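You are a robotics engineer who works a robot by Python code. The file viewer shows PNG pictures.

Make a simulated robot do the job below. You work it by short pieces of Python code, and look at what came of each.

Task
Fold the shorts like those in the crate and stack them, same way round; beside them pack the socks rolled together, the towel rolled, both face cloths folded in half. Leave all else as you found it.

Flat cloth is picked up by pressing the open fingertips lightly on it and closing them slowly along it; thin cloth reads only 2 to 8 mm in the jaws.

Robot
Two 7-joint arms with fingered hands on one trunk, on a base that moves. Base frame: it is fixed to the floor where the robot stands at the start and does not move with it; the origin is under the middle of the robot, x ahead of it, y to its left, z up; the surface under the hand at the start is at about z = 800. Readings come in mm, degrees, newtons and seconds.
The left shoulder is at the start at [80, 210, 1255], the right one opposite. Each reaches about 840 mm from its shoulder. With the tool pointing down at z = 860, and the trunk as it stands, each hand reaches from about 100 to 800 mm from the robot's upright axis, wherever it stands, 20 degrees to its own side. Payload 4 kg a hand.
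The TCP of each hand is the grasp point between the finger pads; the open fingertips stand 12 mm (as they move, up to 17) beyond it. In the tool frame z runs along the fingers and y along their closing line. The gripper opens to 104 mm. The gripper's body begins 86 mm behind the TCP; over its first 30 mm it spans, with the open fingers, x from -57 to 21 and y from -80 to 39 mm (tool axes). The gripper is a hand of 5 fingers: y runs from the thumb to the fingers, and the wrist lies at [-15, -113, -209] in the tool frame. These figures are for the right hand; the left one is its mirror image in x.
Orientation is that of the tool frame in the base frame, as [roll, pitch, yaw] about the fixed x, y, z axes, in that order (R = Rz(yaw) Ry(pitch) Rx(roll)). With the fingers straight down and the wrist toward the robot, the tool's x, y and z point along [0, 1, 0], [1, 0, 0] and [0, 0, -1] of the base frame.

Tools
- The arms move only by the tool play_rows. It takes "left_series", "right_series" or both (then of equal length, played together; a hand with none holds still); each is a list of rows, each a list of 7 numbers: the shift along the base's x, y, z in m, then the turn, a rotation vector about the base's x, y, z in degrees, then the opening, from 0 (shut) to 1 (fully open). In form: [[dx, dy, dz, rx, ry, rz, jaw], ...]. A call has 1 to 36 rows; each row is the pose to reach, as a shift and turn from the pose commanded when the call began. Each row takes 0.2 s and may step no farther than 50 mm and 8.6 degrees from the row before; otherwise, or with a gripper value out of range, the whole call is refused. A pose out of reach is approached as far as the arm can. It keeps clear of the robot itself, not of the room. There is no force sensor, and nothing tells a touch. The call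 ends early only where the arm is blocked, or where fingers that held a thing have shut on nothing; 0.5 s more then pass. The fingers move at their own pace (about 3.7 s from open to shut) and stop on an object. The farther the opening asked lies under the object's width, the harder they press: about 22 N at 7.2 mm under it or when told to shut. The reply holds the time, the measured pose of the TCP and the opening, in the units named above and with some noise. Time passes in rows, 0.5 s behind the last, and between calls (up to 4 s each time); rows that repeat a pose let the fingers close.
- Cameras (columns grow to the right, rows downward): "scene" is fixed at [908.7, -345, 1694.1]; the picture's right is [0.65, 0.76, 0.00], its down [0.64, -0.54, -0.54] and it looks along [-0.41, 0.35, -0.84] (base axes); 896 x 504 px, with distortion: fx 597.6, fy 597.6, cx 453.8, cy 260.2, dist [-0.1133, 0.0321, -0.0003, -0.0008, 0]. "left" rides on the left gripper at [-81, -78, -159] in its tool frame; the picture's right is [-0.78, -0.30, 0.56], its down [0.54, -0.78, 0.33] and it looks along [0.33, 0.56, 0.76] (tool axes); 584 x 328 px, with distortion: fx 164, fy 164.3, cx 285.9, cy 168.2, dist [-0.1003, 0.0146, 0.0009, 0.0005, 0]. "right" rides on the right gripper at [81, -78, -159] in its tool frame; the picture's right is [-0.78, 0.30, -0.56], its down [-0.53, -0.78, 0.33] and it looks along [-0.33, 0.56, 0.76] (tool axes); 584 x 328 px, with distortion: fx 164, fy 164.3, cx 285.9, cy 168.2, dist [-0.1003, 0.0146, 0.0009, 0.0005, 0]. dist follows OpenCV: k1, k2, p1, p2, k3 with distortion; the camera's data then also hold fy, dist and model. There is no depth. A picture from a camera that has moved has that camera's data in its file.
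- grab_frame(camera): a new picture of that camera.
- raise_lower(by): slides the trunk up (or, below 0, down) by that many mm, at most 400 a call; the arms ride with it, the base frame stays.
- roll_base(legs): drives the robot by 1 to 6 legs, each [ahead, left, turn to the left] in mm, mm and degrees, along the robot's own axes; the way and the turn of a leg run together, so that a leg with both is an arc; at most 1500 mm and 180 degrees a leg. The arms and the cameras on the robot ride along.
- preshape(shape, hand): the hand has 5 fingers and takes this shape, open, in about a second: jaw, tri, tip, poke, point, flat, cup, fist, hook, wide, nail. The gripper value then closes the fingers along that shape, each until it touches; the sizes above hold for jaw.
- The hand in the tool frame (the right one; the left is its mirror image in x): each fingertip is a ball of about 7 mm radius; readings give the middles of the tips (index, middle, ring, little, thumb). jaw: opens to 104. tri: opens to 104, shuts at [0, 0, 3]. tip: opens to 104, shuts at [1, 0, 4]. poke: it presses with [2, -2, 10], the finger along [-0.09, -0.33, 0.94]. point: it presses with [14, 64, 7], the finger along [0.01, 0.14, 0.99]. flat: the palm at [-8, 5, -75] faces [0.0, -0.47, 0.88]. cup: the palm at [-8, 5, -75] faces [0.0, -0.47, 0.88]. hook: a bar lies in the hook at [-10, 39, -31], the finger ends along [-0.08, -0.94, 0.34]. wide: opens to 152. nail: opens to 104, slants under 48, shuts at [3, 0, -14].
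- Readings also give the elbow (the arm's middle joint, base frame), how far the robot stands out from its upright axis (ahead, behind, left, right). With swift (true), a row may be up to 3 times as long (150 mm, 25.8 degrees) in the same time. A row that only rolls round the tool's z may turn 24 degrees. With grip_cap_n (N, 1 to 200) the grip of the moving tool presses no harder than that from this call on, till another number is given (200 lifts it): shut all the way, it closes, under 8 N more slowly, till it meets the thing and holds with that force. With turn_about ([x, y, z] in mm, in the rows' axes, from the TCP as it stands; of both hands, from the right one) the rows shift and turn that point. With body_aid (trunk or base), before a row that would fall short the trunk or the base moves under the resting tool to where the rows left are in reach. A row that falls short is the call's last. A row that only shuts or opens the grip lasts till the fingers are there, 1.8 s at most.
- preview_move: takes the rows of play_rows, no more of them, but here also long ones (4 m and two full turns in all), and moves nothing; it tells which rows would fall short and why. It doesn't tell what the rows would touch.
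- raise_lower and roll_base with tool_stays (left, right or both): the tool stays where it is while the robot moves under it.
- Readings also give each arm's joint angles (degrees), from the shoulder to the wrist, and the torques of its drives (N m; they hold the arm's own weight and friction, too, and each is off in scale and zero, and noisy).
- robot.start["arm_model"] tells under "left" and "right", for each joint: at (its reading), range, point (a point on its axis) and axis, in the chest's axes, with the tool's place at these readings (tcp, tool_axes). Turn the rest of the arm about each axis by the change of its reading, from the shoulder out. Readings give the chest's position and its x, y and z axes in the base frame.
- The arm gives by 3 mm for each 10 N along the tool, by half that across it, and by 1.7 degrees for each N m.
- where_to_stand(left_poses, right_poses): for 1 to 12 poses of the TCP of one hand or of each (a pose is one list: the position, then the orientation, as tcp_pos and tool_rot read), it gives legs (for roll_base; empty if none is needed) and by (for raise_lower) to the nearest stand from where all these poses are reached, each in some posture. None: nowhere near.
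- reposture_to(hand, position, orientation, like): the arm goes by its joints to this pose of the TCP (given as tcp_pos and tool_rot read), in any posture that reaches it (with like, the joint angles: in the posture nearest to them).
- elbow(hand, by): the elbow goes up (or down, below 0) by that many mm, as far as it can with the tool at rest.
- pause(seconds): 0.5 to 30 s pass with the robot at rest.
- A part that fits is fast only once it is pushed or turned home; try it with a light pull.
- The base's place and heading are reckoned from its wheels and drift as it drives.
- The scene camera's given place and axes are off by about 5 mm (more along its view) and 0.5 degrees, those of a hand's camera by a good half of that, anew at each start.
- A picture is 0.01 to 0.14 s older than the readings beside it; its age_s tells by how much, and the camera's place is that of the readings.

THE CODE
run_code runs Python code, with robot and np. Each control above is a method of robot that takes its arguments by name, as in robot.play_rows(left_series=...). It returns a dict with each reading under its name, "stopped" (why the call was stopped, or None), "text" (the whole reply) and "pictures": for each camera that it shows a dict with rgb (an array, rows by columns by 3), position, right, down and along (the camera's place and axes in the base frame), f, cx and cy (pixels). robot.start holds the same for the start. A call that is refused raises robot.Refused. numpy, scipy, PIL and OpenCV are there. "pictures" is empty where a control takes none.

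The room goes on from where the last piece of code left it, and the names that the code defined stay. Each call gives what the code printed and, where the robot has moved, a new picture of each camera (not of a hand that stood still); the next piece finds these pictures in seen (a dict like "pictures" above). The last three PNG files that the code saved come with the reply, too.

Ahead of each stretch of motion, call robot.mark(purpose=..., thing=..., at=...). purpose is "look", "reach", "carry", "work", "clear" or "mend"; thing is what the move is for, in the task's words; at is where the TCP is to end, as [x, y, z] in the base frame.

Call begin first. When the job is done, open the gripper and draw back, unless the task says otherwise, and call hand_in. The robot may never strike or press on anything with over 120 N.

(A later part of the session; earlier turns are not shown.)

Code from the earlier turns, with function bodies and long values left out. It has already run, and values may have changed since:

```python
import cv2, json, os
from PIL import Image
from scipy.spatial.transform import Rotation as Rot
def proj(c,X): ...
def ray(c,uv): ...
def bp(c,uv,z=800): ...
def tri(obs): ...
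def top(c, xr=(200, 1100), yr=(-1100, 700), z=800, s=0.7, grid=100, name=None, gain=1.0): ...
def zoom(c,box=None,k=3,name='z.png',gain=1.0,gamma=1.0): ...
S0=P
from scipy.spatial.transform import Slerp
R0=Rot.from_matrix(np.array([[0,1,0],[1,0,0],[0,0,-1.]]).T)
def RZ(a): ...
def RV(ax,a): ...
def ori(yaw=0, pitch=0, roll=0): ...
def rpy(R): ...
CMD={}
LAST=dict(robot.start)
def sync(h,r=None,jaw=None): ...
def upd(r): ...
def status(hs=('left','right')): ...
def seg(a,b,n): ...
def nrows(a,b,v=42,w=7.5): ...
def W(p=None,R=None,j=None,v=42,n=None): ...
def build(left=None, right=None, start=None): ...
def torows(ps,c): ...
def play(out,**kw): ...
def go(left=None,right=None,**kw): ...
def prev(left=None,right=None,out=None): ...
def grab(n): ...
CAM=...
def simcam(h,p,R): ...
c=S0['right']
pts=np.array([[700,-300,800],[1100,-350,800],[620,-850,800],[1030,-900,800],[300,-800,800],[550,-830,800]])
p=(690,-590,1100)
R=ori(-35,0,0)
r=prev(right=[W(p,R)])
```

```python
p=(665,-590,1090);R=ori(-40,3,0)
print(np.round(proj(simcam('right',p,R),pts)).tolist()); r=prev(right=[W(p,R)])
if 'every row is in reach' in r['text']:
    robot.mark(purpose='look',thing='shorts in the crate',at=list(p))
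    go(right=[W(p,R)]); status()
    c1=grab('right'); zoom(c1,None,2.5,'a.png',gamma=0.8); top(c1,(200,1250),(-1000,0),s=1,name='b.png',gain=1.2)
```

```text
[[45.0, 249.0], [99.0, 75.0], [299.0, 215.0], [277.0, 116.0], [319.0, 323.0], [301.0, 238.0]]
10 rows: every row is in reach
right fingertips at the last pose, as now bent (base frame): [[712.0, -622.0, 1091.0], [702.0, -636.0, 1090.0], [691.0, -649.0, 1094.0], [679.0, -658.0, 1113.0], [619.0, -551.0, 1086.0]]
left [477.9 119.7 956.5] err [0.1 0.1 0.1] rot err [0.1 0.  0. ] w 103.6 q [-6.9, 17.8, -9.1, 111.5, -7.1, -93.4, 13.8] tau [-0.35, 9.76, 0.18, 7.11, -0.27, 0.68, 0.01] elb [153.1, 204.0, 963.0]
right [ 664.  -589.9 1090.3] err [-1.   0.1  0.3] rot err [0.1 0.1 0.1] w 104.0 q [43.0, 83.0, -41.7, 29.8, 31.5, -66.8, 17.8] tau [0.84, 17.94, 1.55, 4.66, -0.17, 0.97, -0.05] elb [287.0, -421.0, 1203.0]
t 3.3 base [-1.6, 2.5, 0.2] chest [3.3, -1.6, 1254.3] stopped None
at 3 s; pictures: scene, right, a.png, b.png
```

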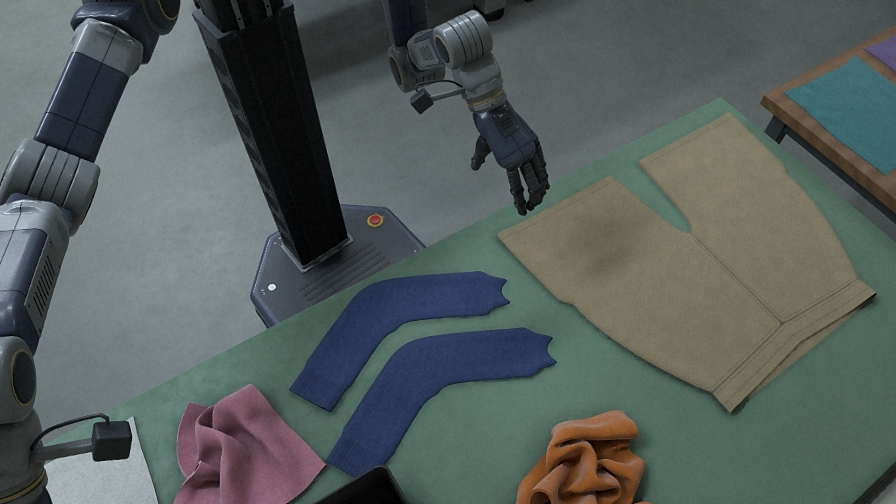

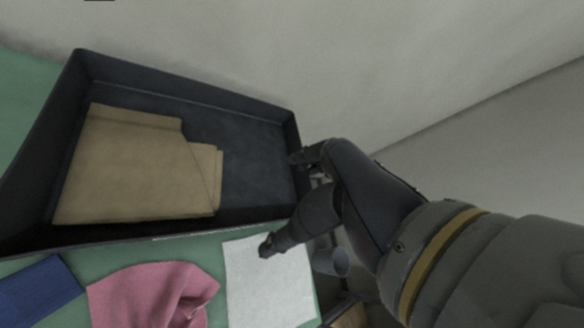

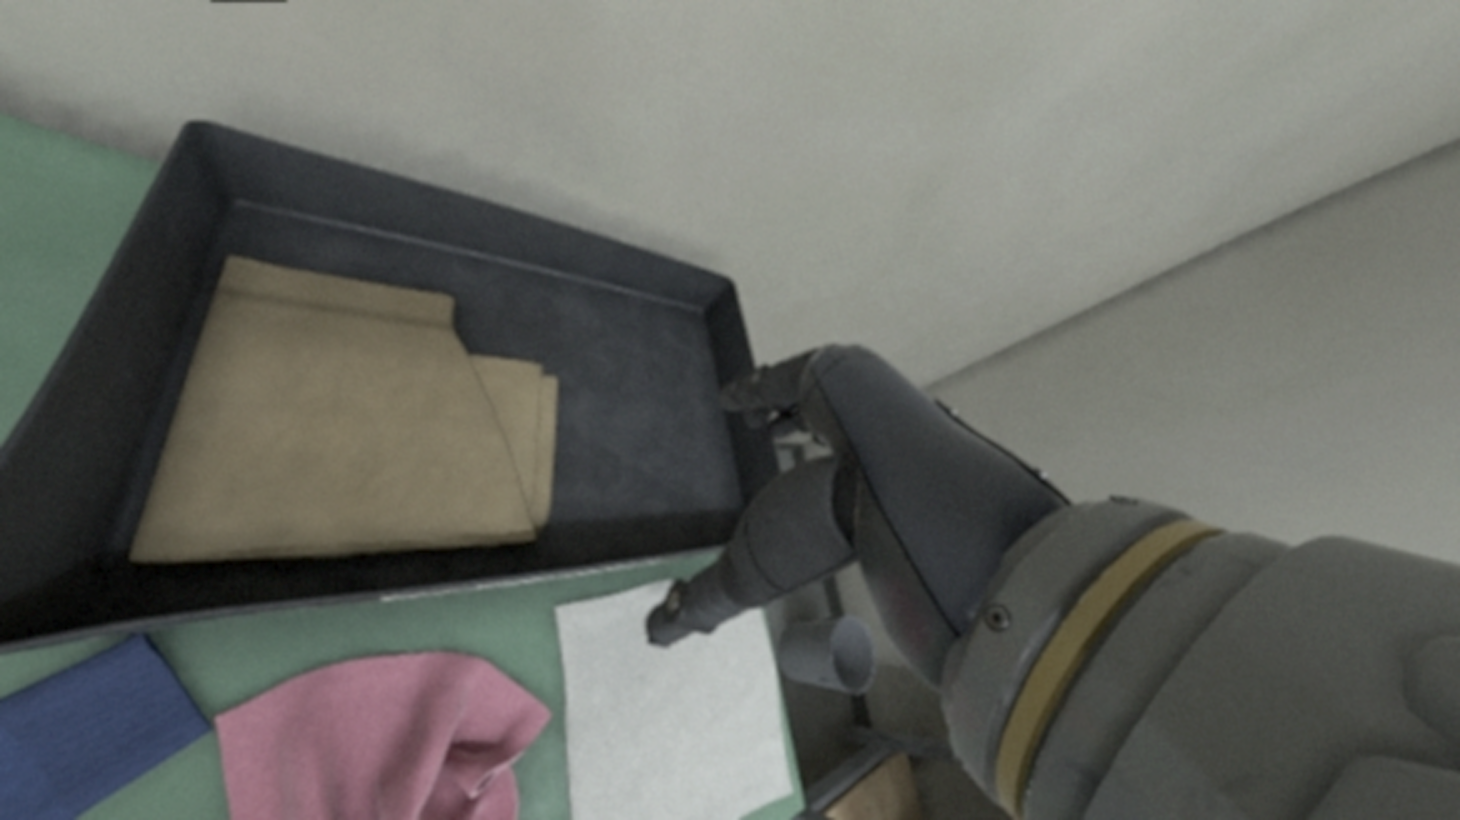

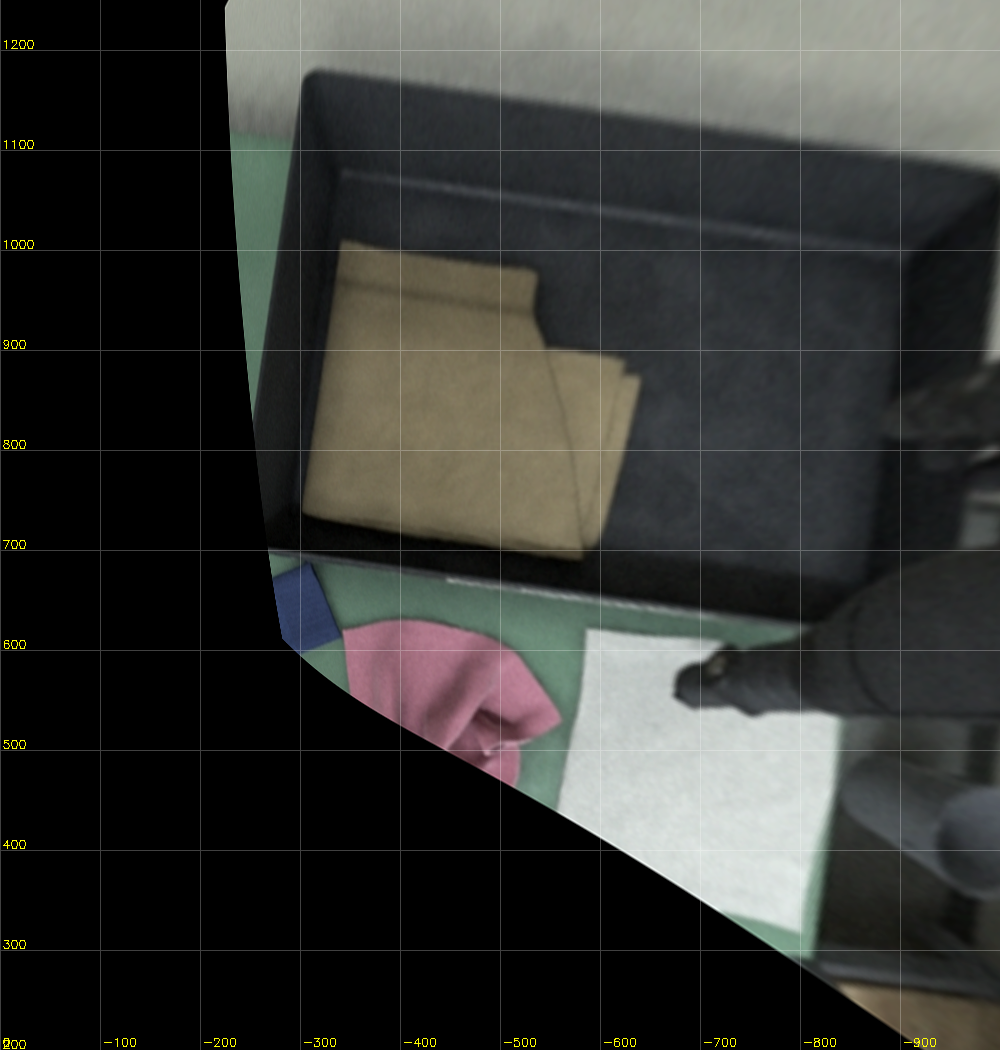

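```python
from scipy.optimize import least_squares
sc=S0['scene']
e=bp(sc,[(0,465),(200,367),(430,247),(600,160),(722,98)]); print(e)
TH=-8.3
def T2B(u,v,z=800):
    t=np.radians(TH); return np.array([u*np.cos(t)-v*np.sin(t),u*np.sin(t)+v*np.cos(t),z])
def B2T(p):
    p=np.asarray(p,float); t=np.radians(TH)
    return np.round(np.stack([p[...,0]*np.cos(t)+p[...,1]*np.sin(t),-p[...,0]*np.sin(t)+p[...,1]*np.cos(t),p[...,2]],-1),1)
def OT(yaw=0,pitch=0,roll=0): return ori(yaw+TH,pitch,roll)
def topT(c,ur=(350,1200),vr=(-800,900),z=800,s=0.8,grid=100,name=None,gain=1.0,gamma=1.0,marks=()):
    c2=dict(c); Rm=RZ(-TH)
    for k in ('position','right','down','along'): c2[k]=Rm.apply(c[k])
    if gamma!=1: c2['rgb']=(255*(c['rgb']/255.)**gamma).astype(np.uint8)
    im=top(c2,ur,vr,z,s,grid,None,gain)
    for m in marks: cv2.circle(im,(int(round((vr[1]-m[1])*s)),int(round((ur[1]-m[0])*s))),4,(255,0,0),1)
    if name: Image.fromarray(im).save(name)
    return im
print(B2T(e))
print('shorts',B2T(bp(sc,[(876.5,293.5),(730.5,412),(690,233),(729.5,112),(638.5,161),(611,176),(497,235),(857,279),(712,392)],803)))
print('base front corners',tri([(sc,(388,208)),(S0['left'],(452,255))]))
for z in (150,250,350): print(z,bp(sc,[(250,290),(267,238),(342,205),(388,208),(425,247),(300,272),(352,241)],z)[:,:2].tolist())
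print(bp(sc,[(490,15)],0))
AM=robot.start['arm_model']
def fk(h,q):
    m=AM[h]; R=np.eye(3);t=np.zeros(3); pts=[]
    for i in range(7):
        a=np.array(m['axis'][i]);a=a/np.linalg.norm(a);p=np.array(m['point'][i])
        pts.append(R@p+t)
        Ri=Rot.from_rotvec(a*np.radians(q[i]-m['at'][i])).as_matrix()
        t=R@(p-Ri@p)+t; R=R@Ri
    return R@np.array(m['tcp'])+t, R@np.array(m['tool_axes']).T, np.array(pts)
def ik(h,p,R,base,zc=1255,q0=None):
    # base=(x,y,heading)
    Rb=RZ(-base[2]); pl=Rb.apply(np.array(p)-[base[0],base[1],zc]); Rl=(Rb*R).as_matrix()
    rg=np.array(AM[h]['range']); q0=np.array(q0 if q0 is not None else [20,35,-15,90,0,-80,0.]); mid=rg.mean(1); hw=(rg[:,1]-rg[:,0])/2
    def f(q):
        a,b,_=fk(h,q); return np.r_[(a-pl),Rot.from_matrix(b@Rl.T).as_rotvec(degrees=True)*3,0.6*((q-mid)/hw)**3,0.002*(q-q0)]
    s=least_squares(f,np.clip(q0,rg[:,0]+1,rg[:,1]-1),bounds=(rg[:,0],rg[:,1]))
    a,b,pt=fk(h,s.x); pt=RZ(base[2]).apply(pt)+[base[0],base[1],zc]
    return np.round(s.x),round(float(np.linalg.norm(s.fun[:6])),1),B2T(pt[3]),B2T(pt[5])
def BT(u,v,hd=0):
    p=T2B(u,v); return (p[0],p[1],hd+TH)
print(fk('right',LAST['right_joint angles'])[0])
for b,pl,pr in [(BT(240,480,25),(475,785),(905,690)),(BT(240,110,25),(475,205),(905,325))]:
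    for yl in (0,-45,-70): print('L',yl,ik('left',T2B(*pl,812),OT(yl),b,1215))
    for yr in (0,45,90): print('R',yr,ik('right',T2B(*pr,812),OT(yr),b,1215))
topT(sc,name='a.png',gain=1.2); topT(c1,(650,1200),(-800,-100),z=810,s=2,name='b.png',gamma=0.7,grid=50)
```

```text
[[ 304.7 -751.4  800. ]
 [ 360.8 -422.8  800. ]
 [ 420.3   11.9  800. ]
 [ 476.7  406.8  800. ]
 [ 528.1  763.9  800. ]]
[[ 410.  -699.5  800. ]
 [ 418.1 -366.3  800. ]
 [ 414.2   72.4  800. ]
 [ 413.   471.4  800. ]
 [ 412.3  832.1  800. ]]
shorts [[927.7 703.7 803. ]
 [932.  311.4 803. ]
 [644.2 498.  803. ]
 [454.7 809.6 803. ]
 [457.8 535.  803. ]
 [459.  460.5 803. ]
 [457.9 188.7 803. ]
 [887.4 697.  803. ]
 [891.3 309.7 803. ]]
base front corners (array([349.5,  -8.6, 857.9]), [11.9, 11.9])
150 [[-164.5, -241.4], [-297.3, -103.0], [-250.8, 155.4], [-142.6, 263.3], [55.2, 259.5], [-120.1, -89.9], [-111.2, 98.3]]
250 [[-95.0, -248.1], [-219.2, -118.7], [-175.7, 123.0], [-74.5, 223.9], [110.5, 220.3], [-53.5, -106.4], [-45.1, 69.6]]
350 [[-25.5, -254.8], [-141.1, -134.4], [-100.6, 90.6], [-6.4, 184.5], [165.7, 181.2], [13.2, -123.0], [20.9, 40.9]]
[[-858.9 1373.8    0. ]]
[ 659.353809   -587.72725679 -159.58806749]
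L 0 (array([  4., -20.,   4., 122.,  21., -71., -34.]), 0.0, array([117.6, 644.6, 939.2]), array([ 361.5,  800. , 1021.3]))
L -45 (array([  11.,   -2.,    7.,  109.,   38., -102.,  -78.]), 0.0, array([198.9, 684.3, 915.9]), array([ 405.4,  875.8, 1021.3]))
L -70 (array([  77.,   51., -104.,  100.,   85.,  -73.,  -73.]), 0.0, array([ 151.7,  931.1, 1030.8]), array([ 450.3,  896.7, 1021.3]))
R 0 (array([-13.,  53., -14.,  34., -18., -62.,  53.]), 0.0, array([ 582.5,  458.8, 1019.6]), array([ 791.5,  675. , 1021.2]))
R 45 (array([ -2.,  50., -16.,  39.,  18., -52., -11.]), 0.0, array([ 596.6,  416.6, 1008.9]), array([ 835.3,  599.1, 1021.2]))
R 90 (array([ -1.,  70.,  -4.,   2.,  43., -58., -80.]), 7.3, array([ 647.2,  442.7, 1094.9]), array([ 908.4,  572.7, 1022.1]))
L 0 (array([-14., -23., -37., 120., -28., -66.,  23.]), 0.0, array([ 88.9, 321.5, 945.4]), array([ 361.5,  220. , 1021.3]))
L -45 (array([-19., -16., -14., 119.,  19., -74., -39.]), 0.0, array([120.2, 329. , 931.9]), array([ 405.4,  295.8, 1021.3]))
L -70 (array([-21.,  -7.,  -8., 112.,  33., -90., -62.]), 0.0, array([167.9, 332.7, 919.2]), array([ 450.3,  316.7, 1021.3]))
R 0 (array([-13.,  54., -14.,  33., -18., -61.,  54.]), 0.0, array([ 584.2,   92.2, 1023.6]), array([ 791.5,  310. , 1021.2]))
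R 45 (array([ -2.,  51., -15.,  38.,  18., -52., -10.]), 0.0, array([ 597.4,   50.5, 1011.5]), array([ 835.3,  234.1, 1021.2]))
R 90 (array([ -1.,  70.,  -7.,   2.,  46., -58., -80.]), 8.6, array([ 646.7,   73.9, 1095.1]), array([ 906.3,  207. , 1022.2]))
at 3 s; pictures: a.png, b.png
```

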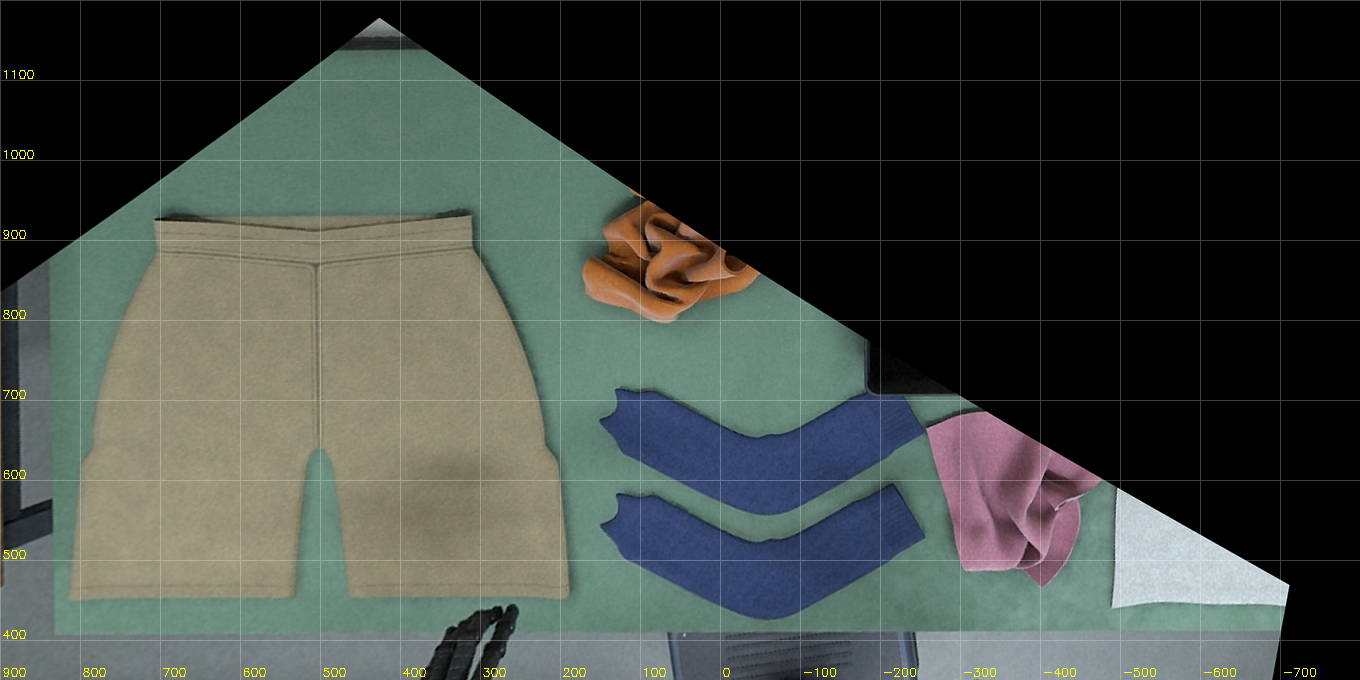

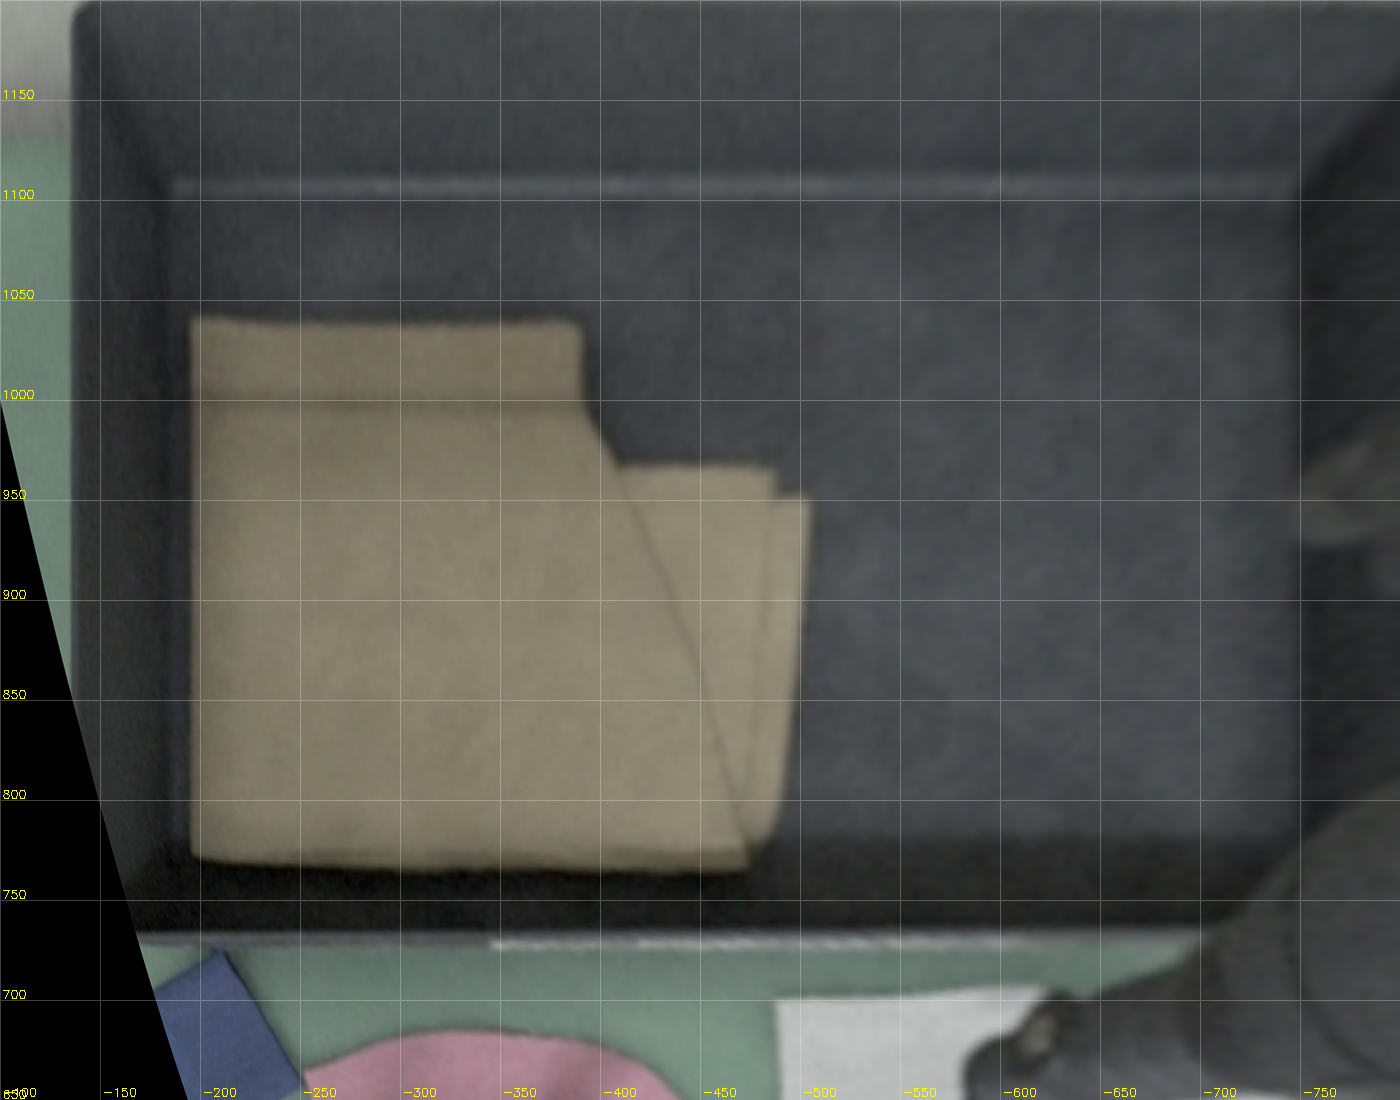

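```python
def relpose(p,R,bfrom,bto):
    # pose p,R (world) as seen with base bto -> world pose now with base bfrom
    d=RZ(bfrom[2]-bto[2]); q=d.apply(np.array(p)-[bto[0],bto[1],0])+[bfrom[0],bfrom[1],0]
    return q,d*R
for hd in (15,25):
  for vb in (500,540):
    b=BT(280,vb,hd)
    print(hd,vb,'L',ik('left',T2B(485,780,812),OT(-90),b,1255,[60,40,-80,100,70,-80,-70]),'\n   R',ik('right',T2B(900,675,812),OT(90),b,1255))
  b=BT(280,110,hd)
  print(' end L',ik('left',T2B(485,218,825),OT(-90,-40),b,1255,[60,40,-80,100,70,-80,-70]),'\n   R',ik('right',T2B(900,335,825),OT(90,30),b,1255))
b=BT(280,520,20); b0=LAST['robot x, y, heading']
pl,Rl=relpose(T2B(485,780,930),OT(-90),b0,b); pr,Rr=relpose(T2B(900,675,930),OT(90),b0,b)
print(pl,pr)
prev([W(pl,Rl,0.5)],[W(pr,Rr,0.5)])
print(robot.where_to_stand(left_poses=[[*T2B(485,780,812),*rpy(OT(-90))]],right_poses=[[*T2B(900,675,812),*rpy(OT(90))]]))
```

```text
15 500 L (array([  85.,   63., -123.,  101.,   95.,  -62.,  -92.]), 0.0, array([ 236.1,  989.1, 1129.1]), array([ 500. ,  893.4, 1021.3])) 
   R (array([-11.,  66.,  -1.,   2.,  41., -56., -84.]), 5.6, array([ 649. ,  433.9, 1115.6]), array([ 906.1,  558.8, 1022.3]))
15 540 L (array([  82.,   62., -126.,  105.,   90.,  -57.,  -84.]), 0.0, array([ 251.6, 1029.3, 1122.7]), array([ 500. ,  893.5, 1021.3])) 
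   R (array([ -7.,  61.,   1.,  11.,  38., -63., -84.]), 0.0, array([ 643.6,  453.3, 1092.8]), array([ 914.9,  561.4, 1021.2]))
 end L (array([  12.,   57., -115.,  107.,   51.,  -83.,    1.]), 0.0, array([ 521.1,  467.4, 1100.3]), array([ 500. ,  170.4, 1058.2])) 
   R (array([  -8.,   59.,   -0.,    2.,   79.,  -56., -112.]), 16.8, array([ 637.8,   24.5, 1085.4]), array([889.3, 130.5, 959.3]))
25 500 L (array([  72.,   53., -112.,   95.,   88.,  -73.,  -90.]), 0.0, array([ 213. ,  962.5, 1078.5]), array([ 500. ,  893.4, 1021.3])) 
   R (array([  4.,  52., -13.,  27.,  47., -65., -74.]), 0.0, array([ 651.4,  421.2, 1057.4]), array([ 915. ,  561.4, 1021.2]))
25 540 L (array([  70.,   51., -114.,   99.,   84.,  -70.,  -83.]), 0.0, array([ 222.6,  998.3, 1070.7]), array([ 500. ,  893.5, 1021.3])) 
   R (array([ 12.,  49., -22.,  35.,  52., -68., -73.]), 0.0, array([ 647.9,  425. , 1043.3]), array([ 915. ,  561.4, 1021.2]))
 end L (array([   2.,   58., -110.,  101.,   54.,  -82.,   -6.]), 0.0, array([ 483.1,  467.4, 1101.8]), array([ 500. ,  170.4, 1058.2])) 
   R (array([   2.,   54.,   20.,   11.,   58.,  -64., -109.]), 0.0, array([ 649.1,   49.1, 1062.9]), array([914.9, 132. , 949.4]))
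[279.3524169  177.68772628 930.        ] [634.25045439 -61.68099136 930.        ]
15 rows: every row is in reach
left fingertips at the last pose, as now bent (base frame): [[253.0, 126.0, 928.0], [269.0, 119.0, 927.0], [284.0, 112.0, 931.0], [300.0, 110.0, 950.0], [298.0, 234.0, 928.0]]
right fingertips at the last pose, as now bent (base frame): [[647.0, -4.0, 928.0], [664.0, -9.0, 927.0], [680.0, -15.0, 931.0], [693.0, -22.0, 950.0], [613.0, -116.0, 929.0]]
{'stopped': None, 'text': 'legs: [[450.0, 375.0, 0.0], [0.0, 0.0, 15.0]]\nby: -100.0', 'legs': [[450.0, 375.0, 0.0], [0.0, 0.0, 15.0]], 'by': -100.0, 'pictures': {}}
at 3 s; pictures: scene
```

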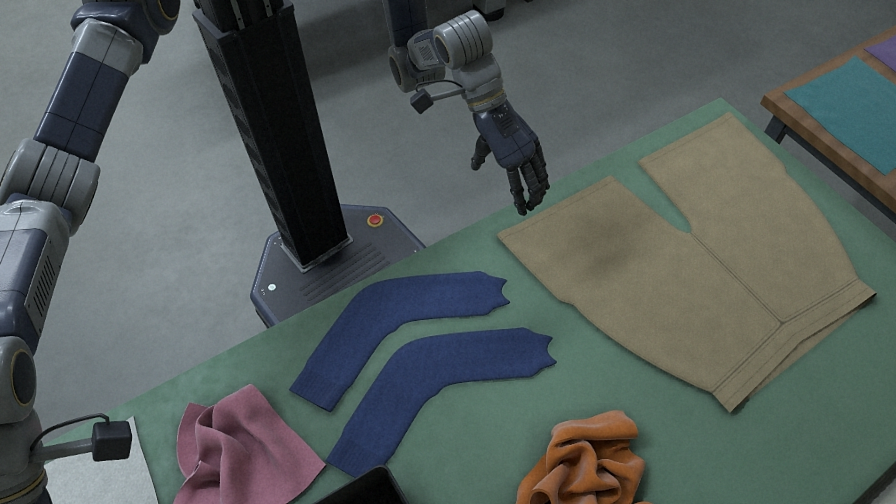

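```python
def resync():
    for h in ('left','right'): sync(h)
def drive(b,**kw):
    b0=LAST['robot x, y, heading']; d=RZ(-b0[2]).apply([b[0]-b0[0],b[1]-b0[1],0])[:2]; ph=np.radians(b[2]-b0[2])
    if abs(ph)>1e-3:
        V=np.array([[np.sin(ph),-(1-np.cos(ph))],[1-np.cos(ph),np.sin(ph)]])/ph; d=np.linalg.solve(V,d)
    r=upd(robot.roll_base(legs=[[float(d[0]),float(d[1]),float(np.degrees(ph))]],**kw)); resync()
    bb=LAST['robot x, y, heading']; print('base now',bb,'T',B2T([bb[0],bb[1],0])[:2],round(bb[2]-TH,1),'wanted',np.round(b,1),r['stopped']); return r
def lift(by,**kw):
    r=upd(robot.raise_lower(by=by,**kw)); resync(); return r
def st():
    for h in ('left','right'):
        p=np.array(LAST[h+'_tcp_pos']); R=Rot.from_euler('xyz',LAST[h+'_tool_rot'],degrees=True)
        tips=p+R.apply(LAST[h+'_fingertips'])
        print(h,'T',B2T(p),'err',np.round(p-CMD[h][0],1),'rerr',np.round((R*CMD[h][1].inv()).as_rotvec(degrees=True),1),'w',LAST[h+'_gripper_width'],'\n  q',LAST[h+'_joint angles'],'tau',LAST[h+'_joint torques'],'elb',B2T(LAST[h+'_elbow']),'\n  tips',LAST[h+'_fingertips'],'tipz',np.round(tips[:,2],1))
    print('t',LAST['clock'],'base',LAST['robot x, y, heading'],'chest',LAST['chest position'],'stopped',LAST.get('stopped'))
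def mark(p,t,at): robot.mark(purpose=p,thing=t,at=[float(round(a)) for a in at])
b=BT(280,470,25); b0=LAST['robot x, y, heading']
pl,Rl=relpose(T2B(485,780,980),OT(-90),b0,b); pr,Rr=relpose(T2B(895,670,990),OT(90),b0,b)
r=prev([W(pl,Rl,0.5)],[W(pr,Rr,0.5)])
if 'every row is in reach' in r['text']:
    mark('reach','shorts',T2B(895,670,940))
    go([W(pl,Rl,0.5)],[W(pr,Rr,0.5)]); st()
    lift(-50); drive(b); st()
```

```text
16 rows: every row is in reach
left fingertips at the last pose, as now bent (base frame): [[284.0, 149.0, 978.0], [299.0, 140.0, 977.0], [314.0, 132.0, 981.0], [329.0, 129.0, 1000.0], [338.0, 252.0, 978.0]]
right fingertips at the last pose, as now bent (base frame): [[658.0, -18.0, 988.0], [674.0, -24.0, 987.0], [690.0, -31.0, 991.0], [702.0, -40.0, 1010.0], [615.0, -127.0, 989.0]]
left T [282.4 242.7 980.1] err [-0.   1.5  0.1] rerr [-0.4  0.1 -0. ] w 52.1 
  q [67.1, 43.0, -67.4, 109.8, 88.4, -115.4, -74.0] tau [-0.35, 8.33, 3.04, 4.07, 0.7, 0.18, 0.01] elb [  81.8  416.2 1029. ] 
  tips [[-6.2, 33.2, 3.9], [11.3, 33.0, 3.4], [26.9, 34.4, 0.8], [43.5, 35.1, -12.3], [0.2, -33.6, 3.4]] tipz [976.4 977.  979.6 992.7 976.5]
right T [643.5  20.3 990.4] err [-0.9  1.1  0.4] rerr [-0.  -0.1 -0. ] w 51.8 
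  q [16.1, 66.8, -49.6, 50.6, 71.4, -75.1, -44.9] tau [0.89, 14.64, 3.44, 4.61, 0.66, 0.64, -0.02] elb [ 375.8 -248.4 1124. ] 
  tips [[5.9, 32.6, 4.6], [-11.4, 33.3, 4.4], [-27.6, 34.1, -0.8], [-42.3, 35.3, -11.7], [0.1, -34.4, 3.7]] tipz [ 985.8  986.   991.2 1002.2  986.7]
t 7.6 base [-1.6, 2.5, 0.2] chest [3.4, 0.5, 1254.0] stopped None
base now [343.3, 425.0, 17.1] T [278.4 470.1] 25.4 wanted [344.9 424.7  16.7] None
left T [476.2 785.3 929.7] err [0. 0. 0.] rerr [0. 0. 0.] w 52.1 
  q [67.1, 43.0, -67.7, 109.8, 88.2, -115.2, -74.1] tau [0.06, 8.24, 2.95, 4.43, 0.7, 0.13, 0.03] elb [232.5 892.9 980. ] 
  tips [[-6.2, 33.2, 3.9], [11.3, 33.0, 3.4], [26.9, 34.4, 0.8], [43.5, 35.1, -12.3], [0.2, -33.6, 3.4]] tipz [925.9 926.4 929.  942.1 926.2]
right T [886.9 678.5 940.9] err [0. 0. 0.] rerr [0. 0. 0.] w 51.8 
  q [16.1, 66.9, -49.6, 50.5, 71.5, -75.1, -45.0] tau [1.22, 14.59, 3.31, 4.73, 0.63, 0.6, 0.01] elb [ 709.8  344.1 1075. ] 
  tips [[5.9, 32.6, 4.6], [-11.4, 33.3, 4.4], [-27.6, 34.1, -0.8], [-42.3, 35.3, -11.7], [0.1, -34.4, 3.7]] tipz [936.3 936.5 941.7 952.7 937.2]
t 12.6 base [343.3, 425.0, 17.1] chest [345.4, 427.0, 1204.7] stopped None
at 13 s; pictures: scene, right, left
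```

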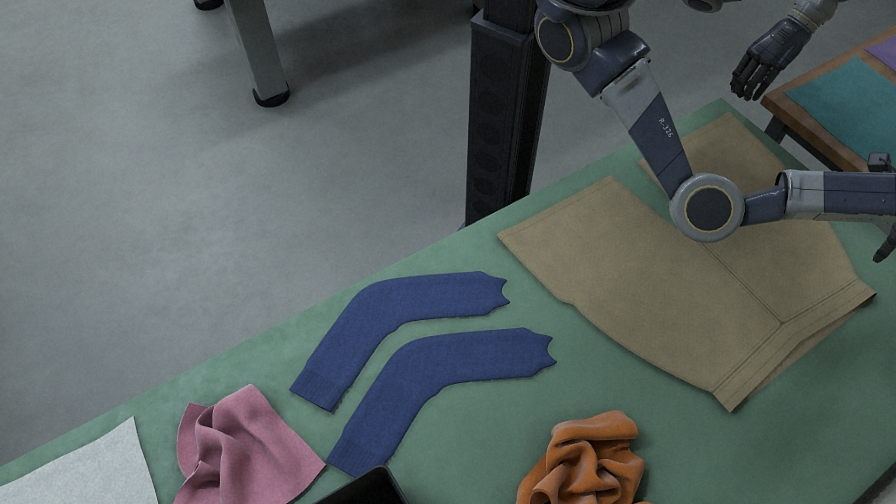

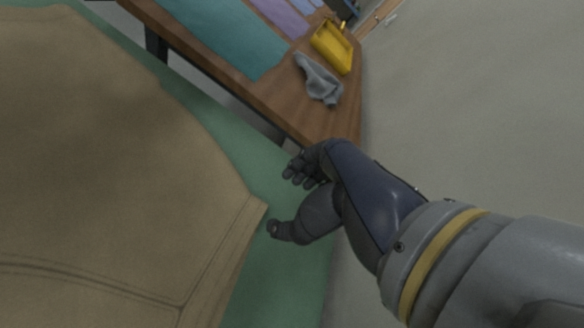

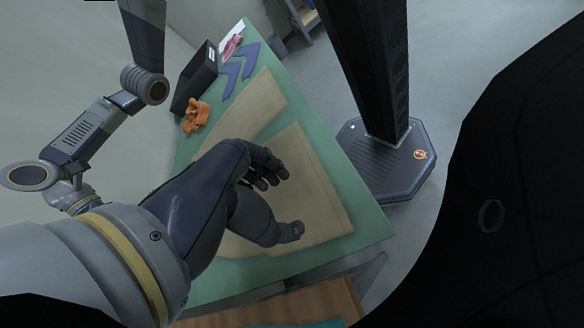

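```python
cr=seen['right'];cl=seen['left'];cs=seen['scene']
topT(cr,(400,1150),(400,1500),s=1,name='a.png',gain=1.3)
topT(cl,(380,1000),(100,950),s=1.5,name='b.png',gain=1.1)
zoom(cr,(120,0,440,130),4,'c.png',gain=1.3)
print(tri([(cs,(886,175)),(cr,(253,80.5))]))
print('waist corner',B2T(bp(cr,[(268,204.5)],803)),tri([(cs,(876.5,293.5)),(cr,(268,204.5))]))
print('hem corner',B2T(bp(cl,[(354,231),(298,120),(287,104),(266,66)],803)))
print('table corner',B2T(bp(cl,[(396,234)],800)))
for h in ('left','right'):
    p=np.array(LAST[h+'_tcp_pos']); R=Rot.from_euler('xyz',LAST[h+'_tool_rot'],degrees=True); tips=p+R.apply(LAST[h+'_fingertips'])
    print(h,np.round(proj(cs,tips)).tolist(),np.round(proj(seen[h],tips),1).tolist())
```

```text
(array([ 887.9, 1211.5,  542.9]), [7.4, 7.4])
waist corner [[928.2 716.3 803. ]] (array([1023.8,  576.8,  791.8]), [3.3, 3.3])
hem corner [[448.2 831.7 803. ]
 [445.3 551.1 803. ]
 [451.  470.6 803. ]
 [452.6 193.2 803. ]]
table corner [[395.9 859.3 800. ]]
left [[738.0, 81.0], [745.0, 86.0], [751.0, 90.0], [760.0, 90.0], [762.0, 72.0]] [[285.7, 174.1], [275.3, 181.0], [265.1, 185.5], [249.5, 188.7], [298.9, 226.1]]
right [[903.0, 231.0], [911.0, 238.0], [922.0, 243.0], [934.0, 245.0], [883.0, 251.0]] [[285.6, 174.3], [296.0, 180.6], [307.6, 185.2], [321.2, 187.9], [271.8, 226.1]]
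at 13 s; pictures: a.png, b.png, c.png
```

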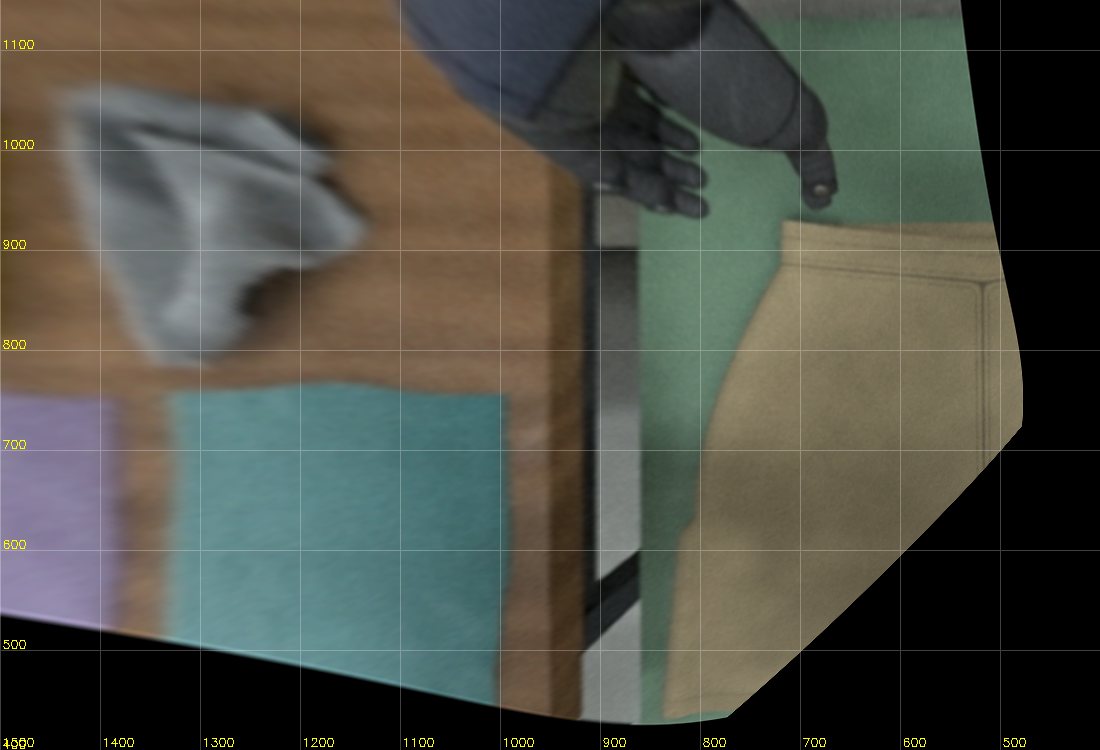

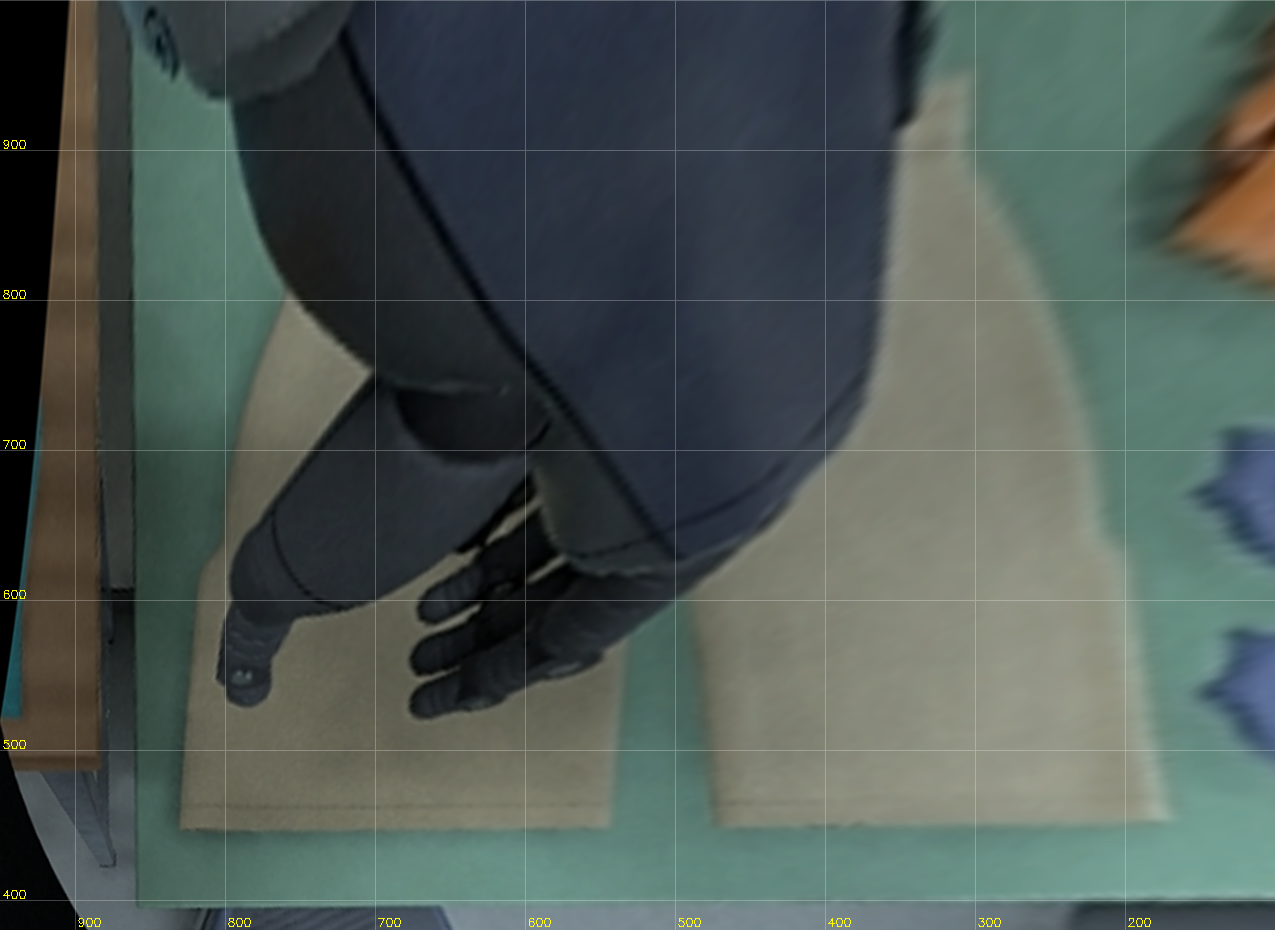

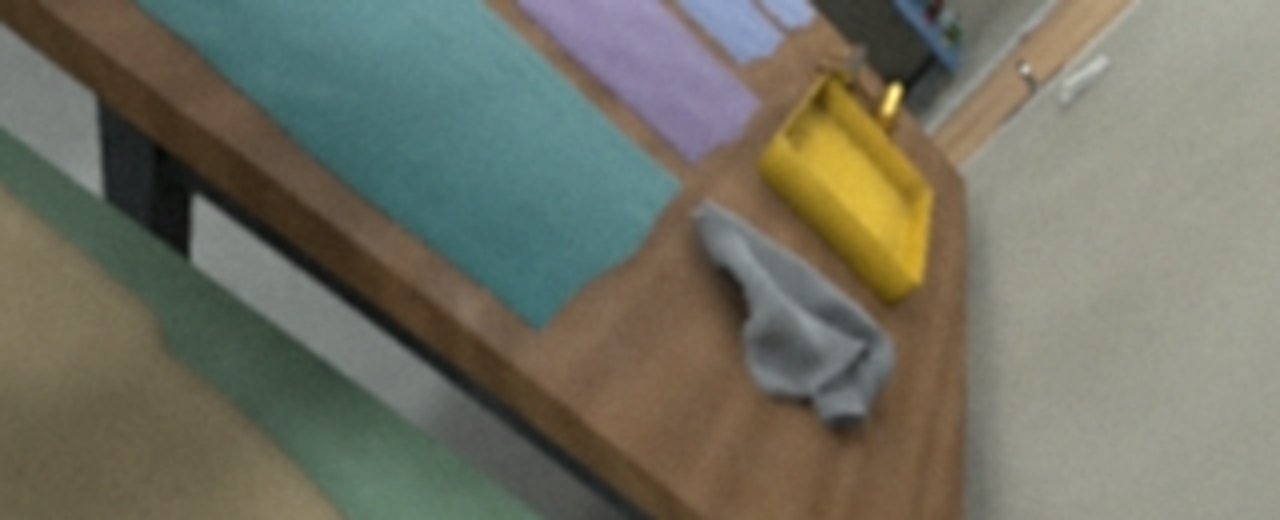

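```python
from scipy import ndimage as ndi
def lab(c): return cv2.cvtColor(np.ascontiguousarray(c['rgb']),cv2.COLOR_RGB2LAB).astype(np.float32)
for nm,c,pp in [('scene',sc,[(700,450),(700,300),(400,300),(80,480),(250,450),(300,150)]),('left',cl,[(330,140),(320,200),(240,70),(330,100)]),('right',cr,[(290,280),(150,200),(350,100)])]:
    L=lab(c); print(nm,[L[v,u].tolist() for u,v in pp])
def greenness(c):
    im=c['rgb'].astype(np.float32)+1; s=im.sum(2)
    return (2*im[...,1]-im[...,0]-im[...,2])/s
ims=[]
for c in (sc,S0['left'],S0['right'],cl,cr,c1):
    g=cv2.GaussianBlur(greenness(c),(0,0),0.7); ims.append(cv2.resize(np.clip(g*1000+60,0,255).astype(np.uint8),(584,328)))
Image.fromarray(np.vstack([np.hstack(ims[:2]),np.hstack(ims[2:4]),np.hstack(ims[4:])])).save('a.png')
```

```text
scene [[109.0, 116.0, 131.0], [125.0, 126.0, 139.0], [63.0, 133.0, 106.0], [181.0, 125.0, 125.0], [84.0, 144.0, 125.0], [5.0, 128.0, 128.0]]
left [[131.0, 113.0, 130.0], [105.0, 125.0, 137.0], [129.0, 118.0, 123.0], [134.0, 124.0, 122.0]]
right [[83.0, 116.0, 134.0], [92.0, 127.0, 140.0], [84.0, 134.0, 143.0]]
at 13 s; pictures: a.png
```

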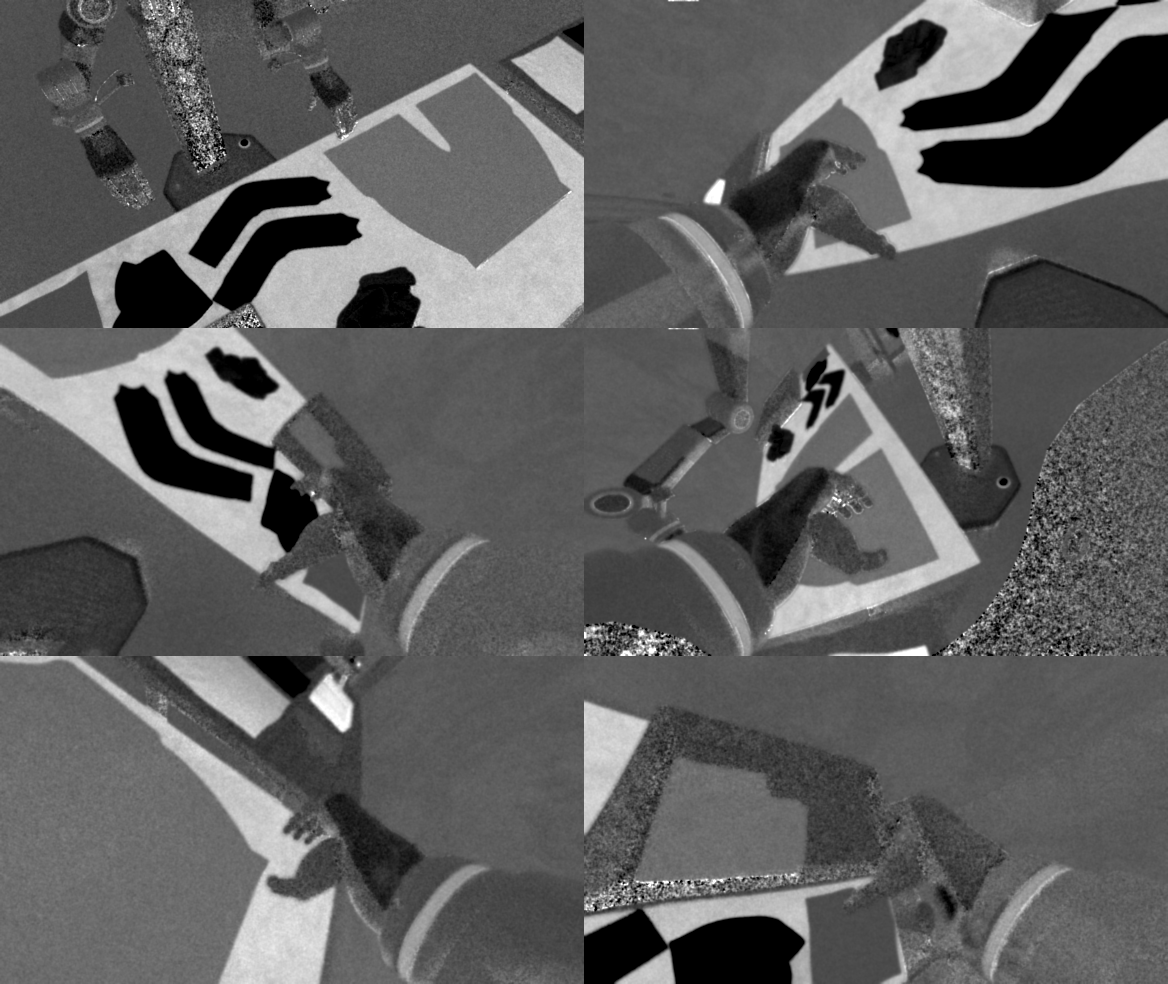

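```python
def gmask(c,k=3,thr=0.075):
    g=cv2.GaussianBlur(greenness(c),(0,0),0.7); g=np.clip(g,0.0,0.15)
    g=cv2.resize(g,None,fx=k,fy=k,interpolation=cv2.INTER_CUBIC); br=cv2.resize(c['rgb'].astype(np.float32).sum(2),None,fx=k,fy=k)
    m=((g>thr)&(br>90)).astype(np.uint8); m=cv2.morphologyEx(m,cv2.MORPH_OPEN,np.ones((4,4),np.uint8)); m=cv2.morphologyEx(m,cv2.MORPH_CLOSE,np.ones((4,4),np.uint8)); return m
def sdf(c,k=3):
    m=gmask(c,k); d=ndi.distance_transform_edt(m)-ndi.distance_transform_edt(1-m); d=d-0.5*np.sign(d); return ndi.gaussian_filter(d/k,1.0)
def samp(D,uv,k=3): return ndi.map_coordinates(D,[(uv[:,1]+0.5)*k-0.5,(uv[:,0]+0.5)*k-0.5],order=1,mode='nearest')
HP={'right':np.array([(245,265),(262,215),(278,150),(335,130),(440,190),(584,205),(584,328),(370,328),(365,270),(335,240),(262,270)]),}
HP['left']=np.array([(572-x,y) for x,y in HP['right']]); HP['left'][5:7,0]=-5
def visible(h,uv):
    ok=np.isfinite(uv).all(1)&(uv[:,0]>6)&(uv[:,0]<577)&(uv[:,1]>6)&(uv[:,1]<321)
    pg=HP[h].astype(np.float32)
    return ok&np.array([o and cv2.pointPolygonTest(pg,(float(a),float(b)),True)<-3 for (a,b),o in zip(uv,ok)])
m=gmask(sc); cn,_=cv2.findContours(m,cv2.RETR_LIST,cv2.CHAIN_APPROX_NONE)
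cp=np.vstack([c_[:,0,:] for c_ in cn if len(c_)>600])[::8]; cp=(cp+0.5)/3-0.5
Tq=B2T(bp(sc,cp)); keep=(cp[:,0]>4)&(cp[:,0]<891)&(cp[:,1]<499)&(Tq[:,1]<850)&(Tq[:,0]<1000)
keep&=~((Tq[:,0]>760)&(Tq[:,1]<190)); keep&=~((Tq[:,1]<-255)&(Tq[:,1]>-480)&(Tq[:,0]>430)); keep&=~((Tq[:,0]>680)&(Tq[:,1]<-160)); keep&=~((Tq[:,0]<452)&(Tq[:,1]>235)&(Tq[:,1]<380))
cp=cp[keep]; Tq=Tq[keep]; isedge=(Tq[:,0]<422)|(Tq[:,1]>825); print(len(cp))
def adjcam(c,h,x,drift=None):
    # x: 6 offsets in camera axes (mm, deg)
    c2=dict(c); M=np.stack([c['right'],c['down'],c['along']],1); U,_,Vt=np.linalg.svd(M); M=U@Vt
    c2['position']=c['position']+M@x[:3]; M=M@Rot.from_rotvec(x[3:6],degrees=True).as_matrix()
    if drift is not None:
        piv=np.array([drift[3],drift[4],0]); Rd=RZ(drift[2]); c2['position']=Rd.apply(c2['position']-piv)+piv+[drift[0],drift[1],0]; M=Rd.as_matrix()@M
    c2['right'],c2['down'],c2['along']=M.T; return c2
views=[('left',S0['left'],0),('right',S0['right'],0),('right',c1,0),('left',cl,1),('right',cr,1)]
DS=[sdf(c) for _,c,_ in views]
def bpf(c,uv,z):
    d=ray(c,uv); t=(z-c['position'][2])/d[:,2]; return c['position']+t[:,None]*d
def allproj(x):
    X=bpf(adjcam(sc,'scene',x[0:6]),cp,x[21]+np.where(isedge,0,2.))
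    return [proj(adjcam(c,h,x[6:12] if h=='left' else x[12:18],[*x[18:21],343,425] if d else None),X) for h,c,d in views]
x=np.zeros(22);x[21]=803
sig=np.r_[4,4,6,.4,.4,.4,[2,2,3,.25,.25,.25]*2,10,10,0.7]
for it in range(3):
    vis=[visible(v[0],uv) for v,uv in zip(views,allproj(x))]
    def f(x): return np.r_[np.concatenate([samp(D,np.nan_to_num(uv[v]))*0.5 for D,uv,v in zip(DS,allproj(x),vis)]),x[:21]/sig]
    s=least_squares(f,x,loss='cauchy',f_scale=[2,1,0.7][it],x_scale=np.r_[sig,5],diff_step=None); x=s.x
    print(np.round(x,2),[round(float(np.median(np.abs(samp(D,np.nan_to_num(uv[v]))))),2) for D,uv,v in zip(DS,allproj(x),vis)])
ims=[]
for (h,c,d),uv,v in zip(views,allproj(x),vis):
    im=np.ascontiguousarray(c['rgb']).copy()
    for a,b in uv[v][::2]: im[int(round(b)),int(round(a))]=(255,0,0)
    ims.append(im)
Image.fromarray(np.vstack([np.hstack(ims[:2]),np.hstack(ims[3:5])])).save('a.png')
```

```text
1135
[ 9.3000e-01 -3.9000e-01 -8.7500e+00  6.0000e-01 -1.0000e-02 -1.1000e-01
  2.0500e+00 -7.8000e-01  1.6300e+00  2.2000e-01 -1.5000e-01 -6.0000e-02
  3.8700e+00 -2.4300e+00  6.5000e+00  2.5000e-01 -9.2000e-01 -3.4000e-01
  3.0000e-02 -3.1200e+00  1.3000e-01  8.0095e+02] [0.44, 0.93, 0.59, 0.44, 0.35]
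[ 3.5600e+00 -1.2300e+00 -6.7800e+00  5.9000e-01 -1.0000e-01 -7.0000e-02
  7.9000e-01 -1.2900e+00  2.2400e+00  1.8000e-01 -1.3000e-01 -2.0000e-02
  1.9500e+00  1.7000e-01  9.1100e+00  7.4000e-01 -8.7000e-01 -1.9000e-01
 -2.0000e-01 -4.1000e+00  1.1000e-01  8.0203e+02] [0.42, 0.7, 0.36, 0.42, 0.34]
[ 4.9700e+00 -1.7900e+00 -6.4200e+00  5.6000e-01 -1.7000e-01 -4.0000e-02
  5.8000e-01 -9.7000e-01  3.1800e+00  1.9000e-01 -9.0000e-02 -1.0000e-02
  1.8200e+00  5.1000e-01  9.9800e+00  7.9000e-01 -9.1000e-01 -1.9000e-01
 -3.7000e-01 -4.6600e+00  1.0000e-01  8.0156e+02] [0.41, 0.64, 0.31, 0.41, 0.32]
at 13 s; pictures: a.png
```

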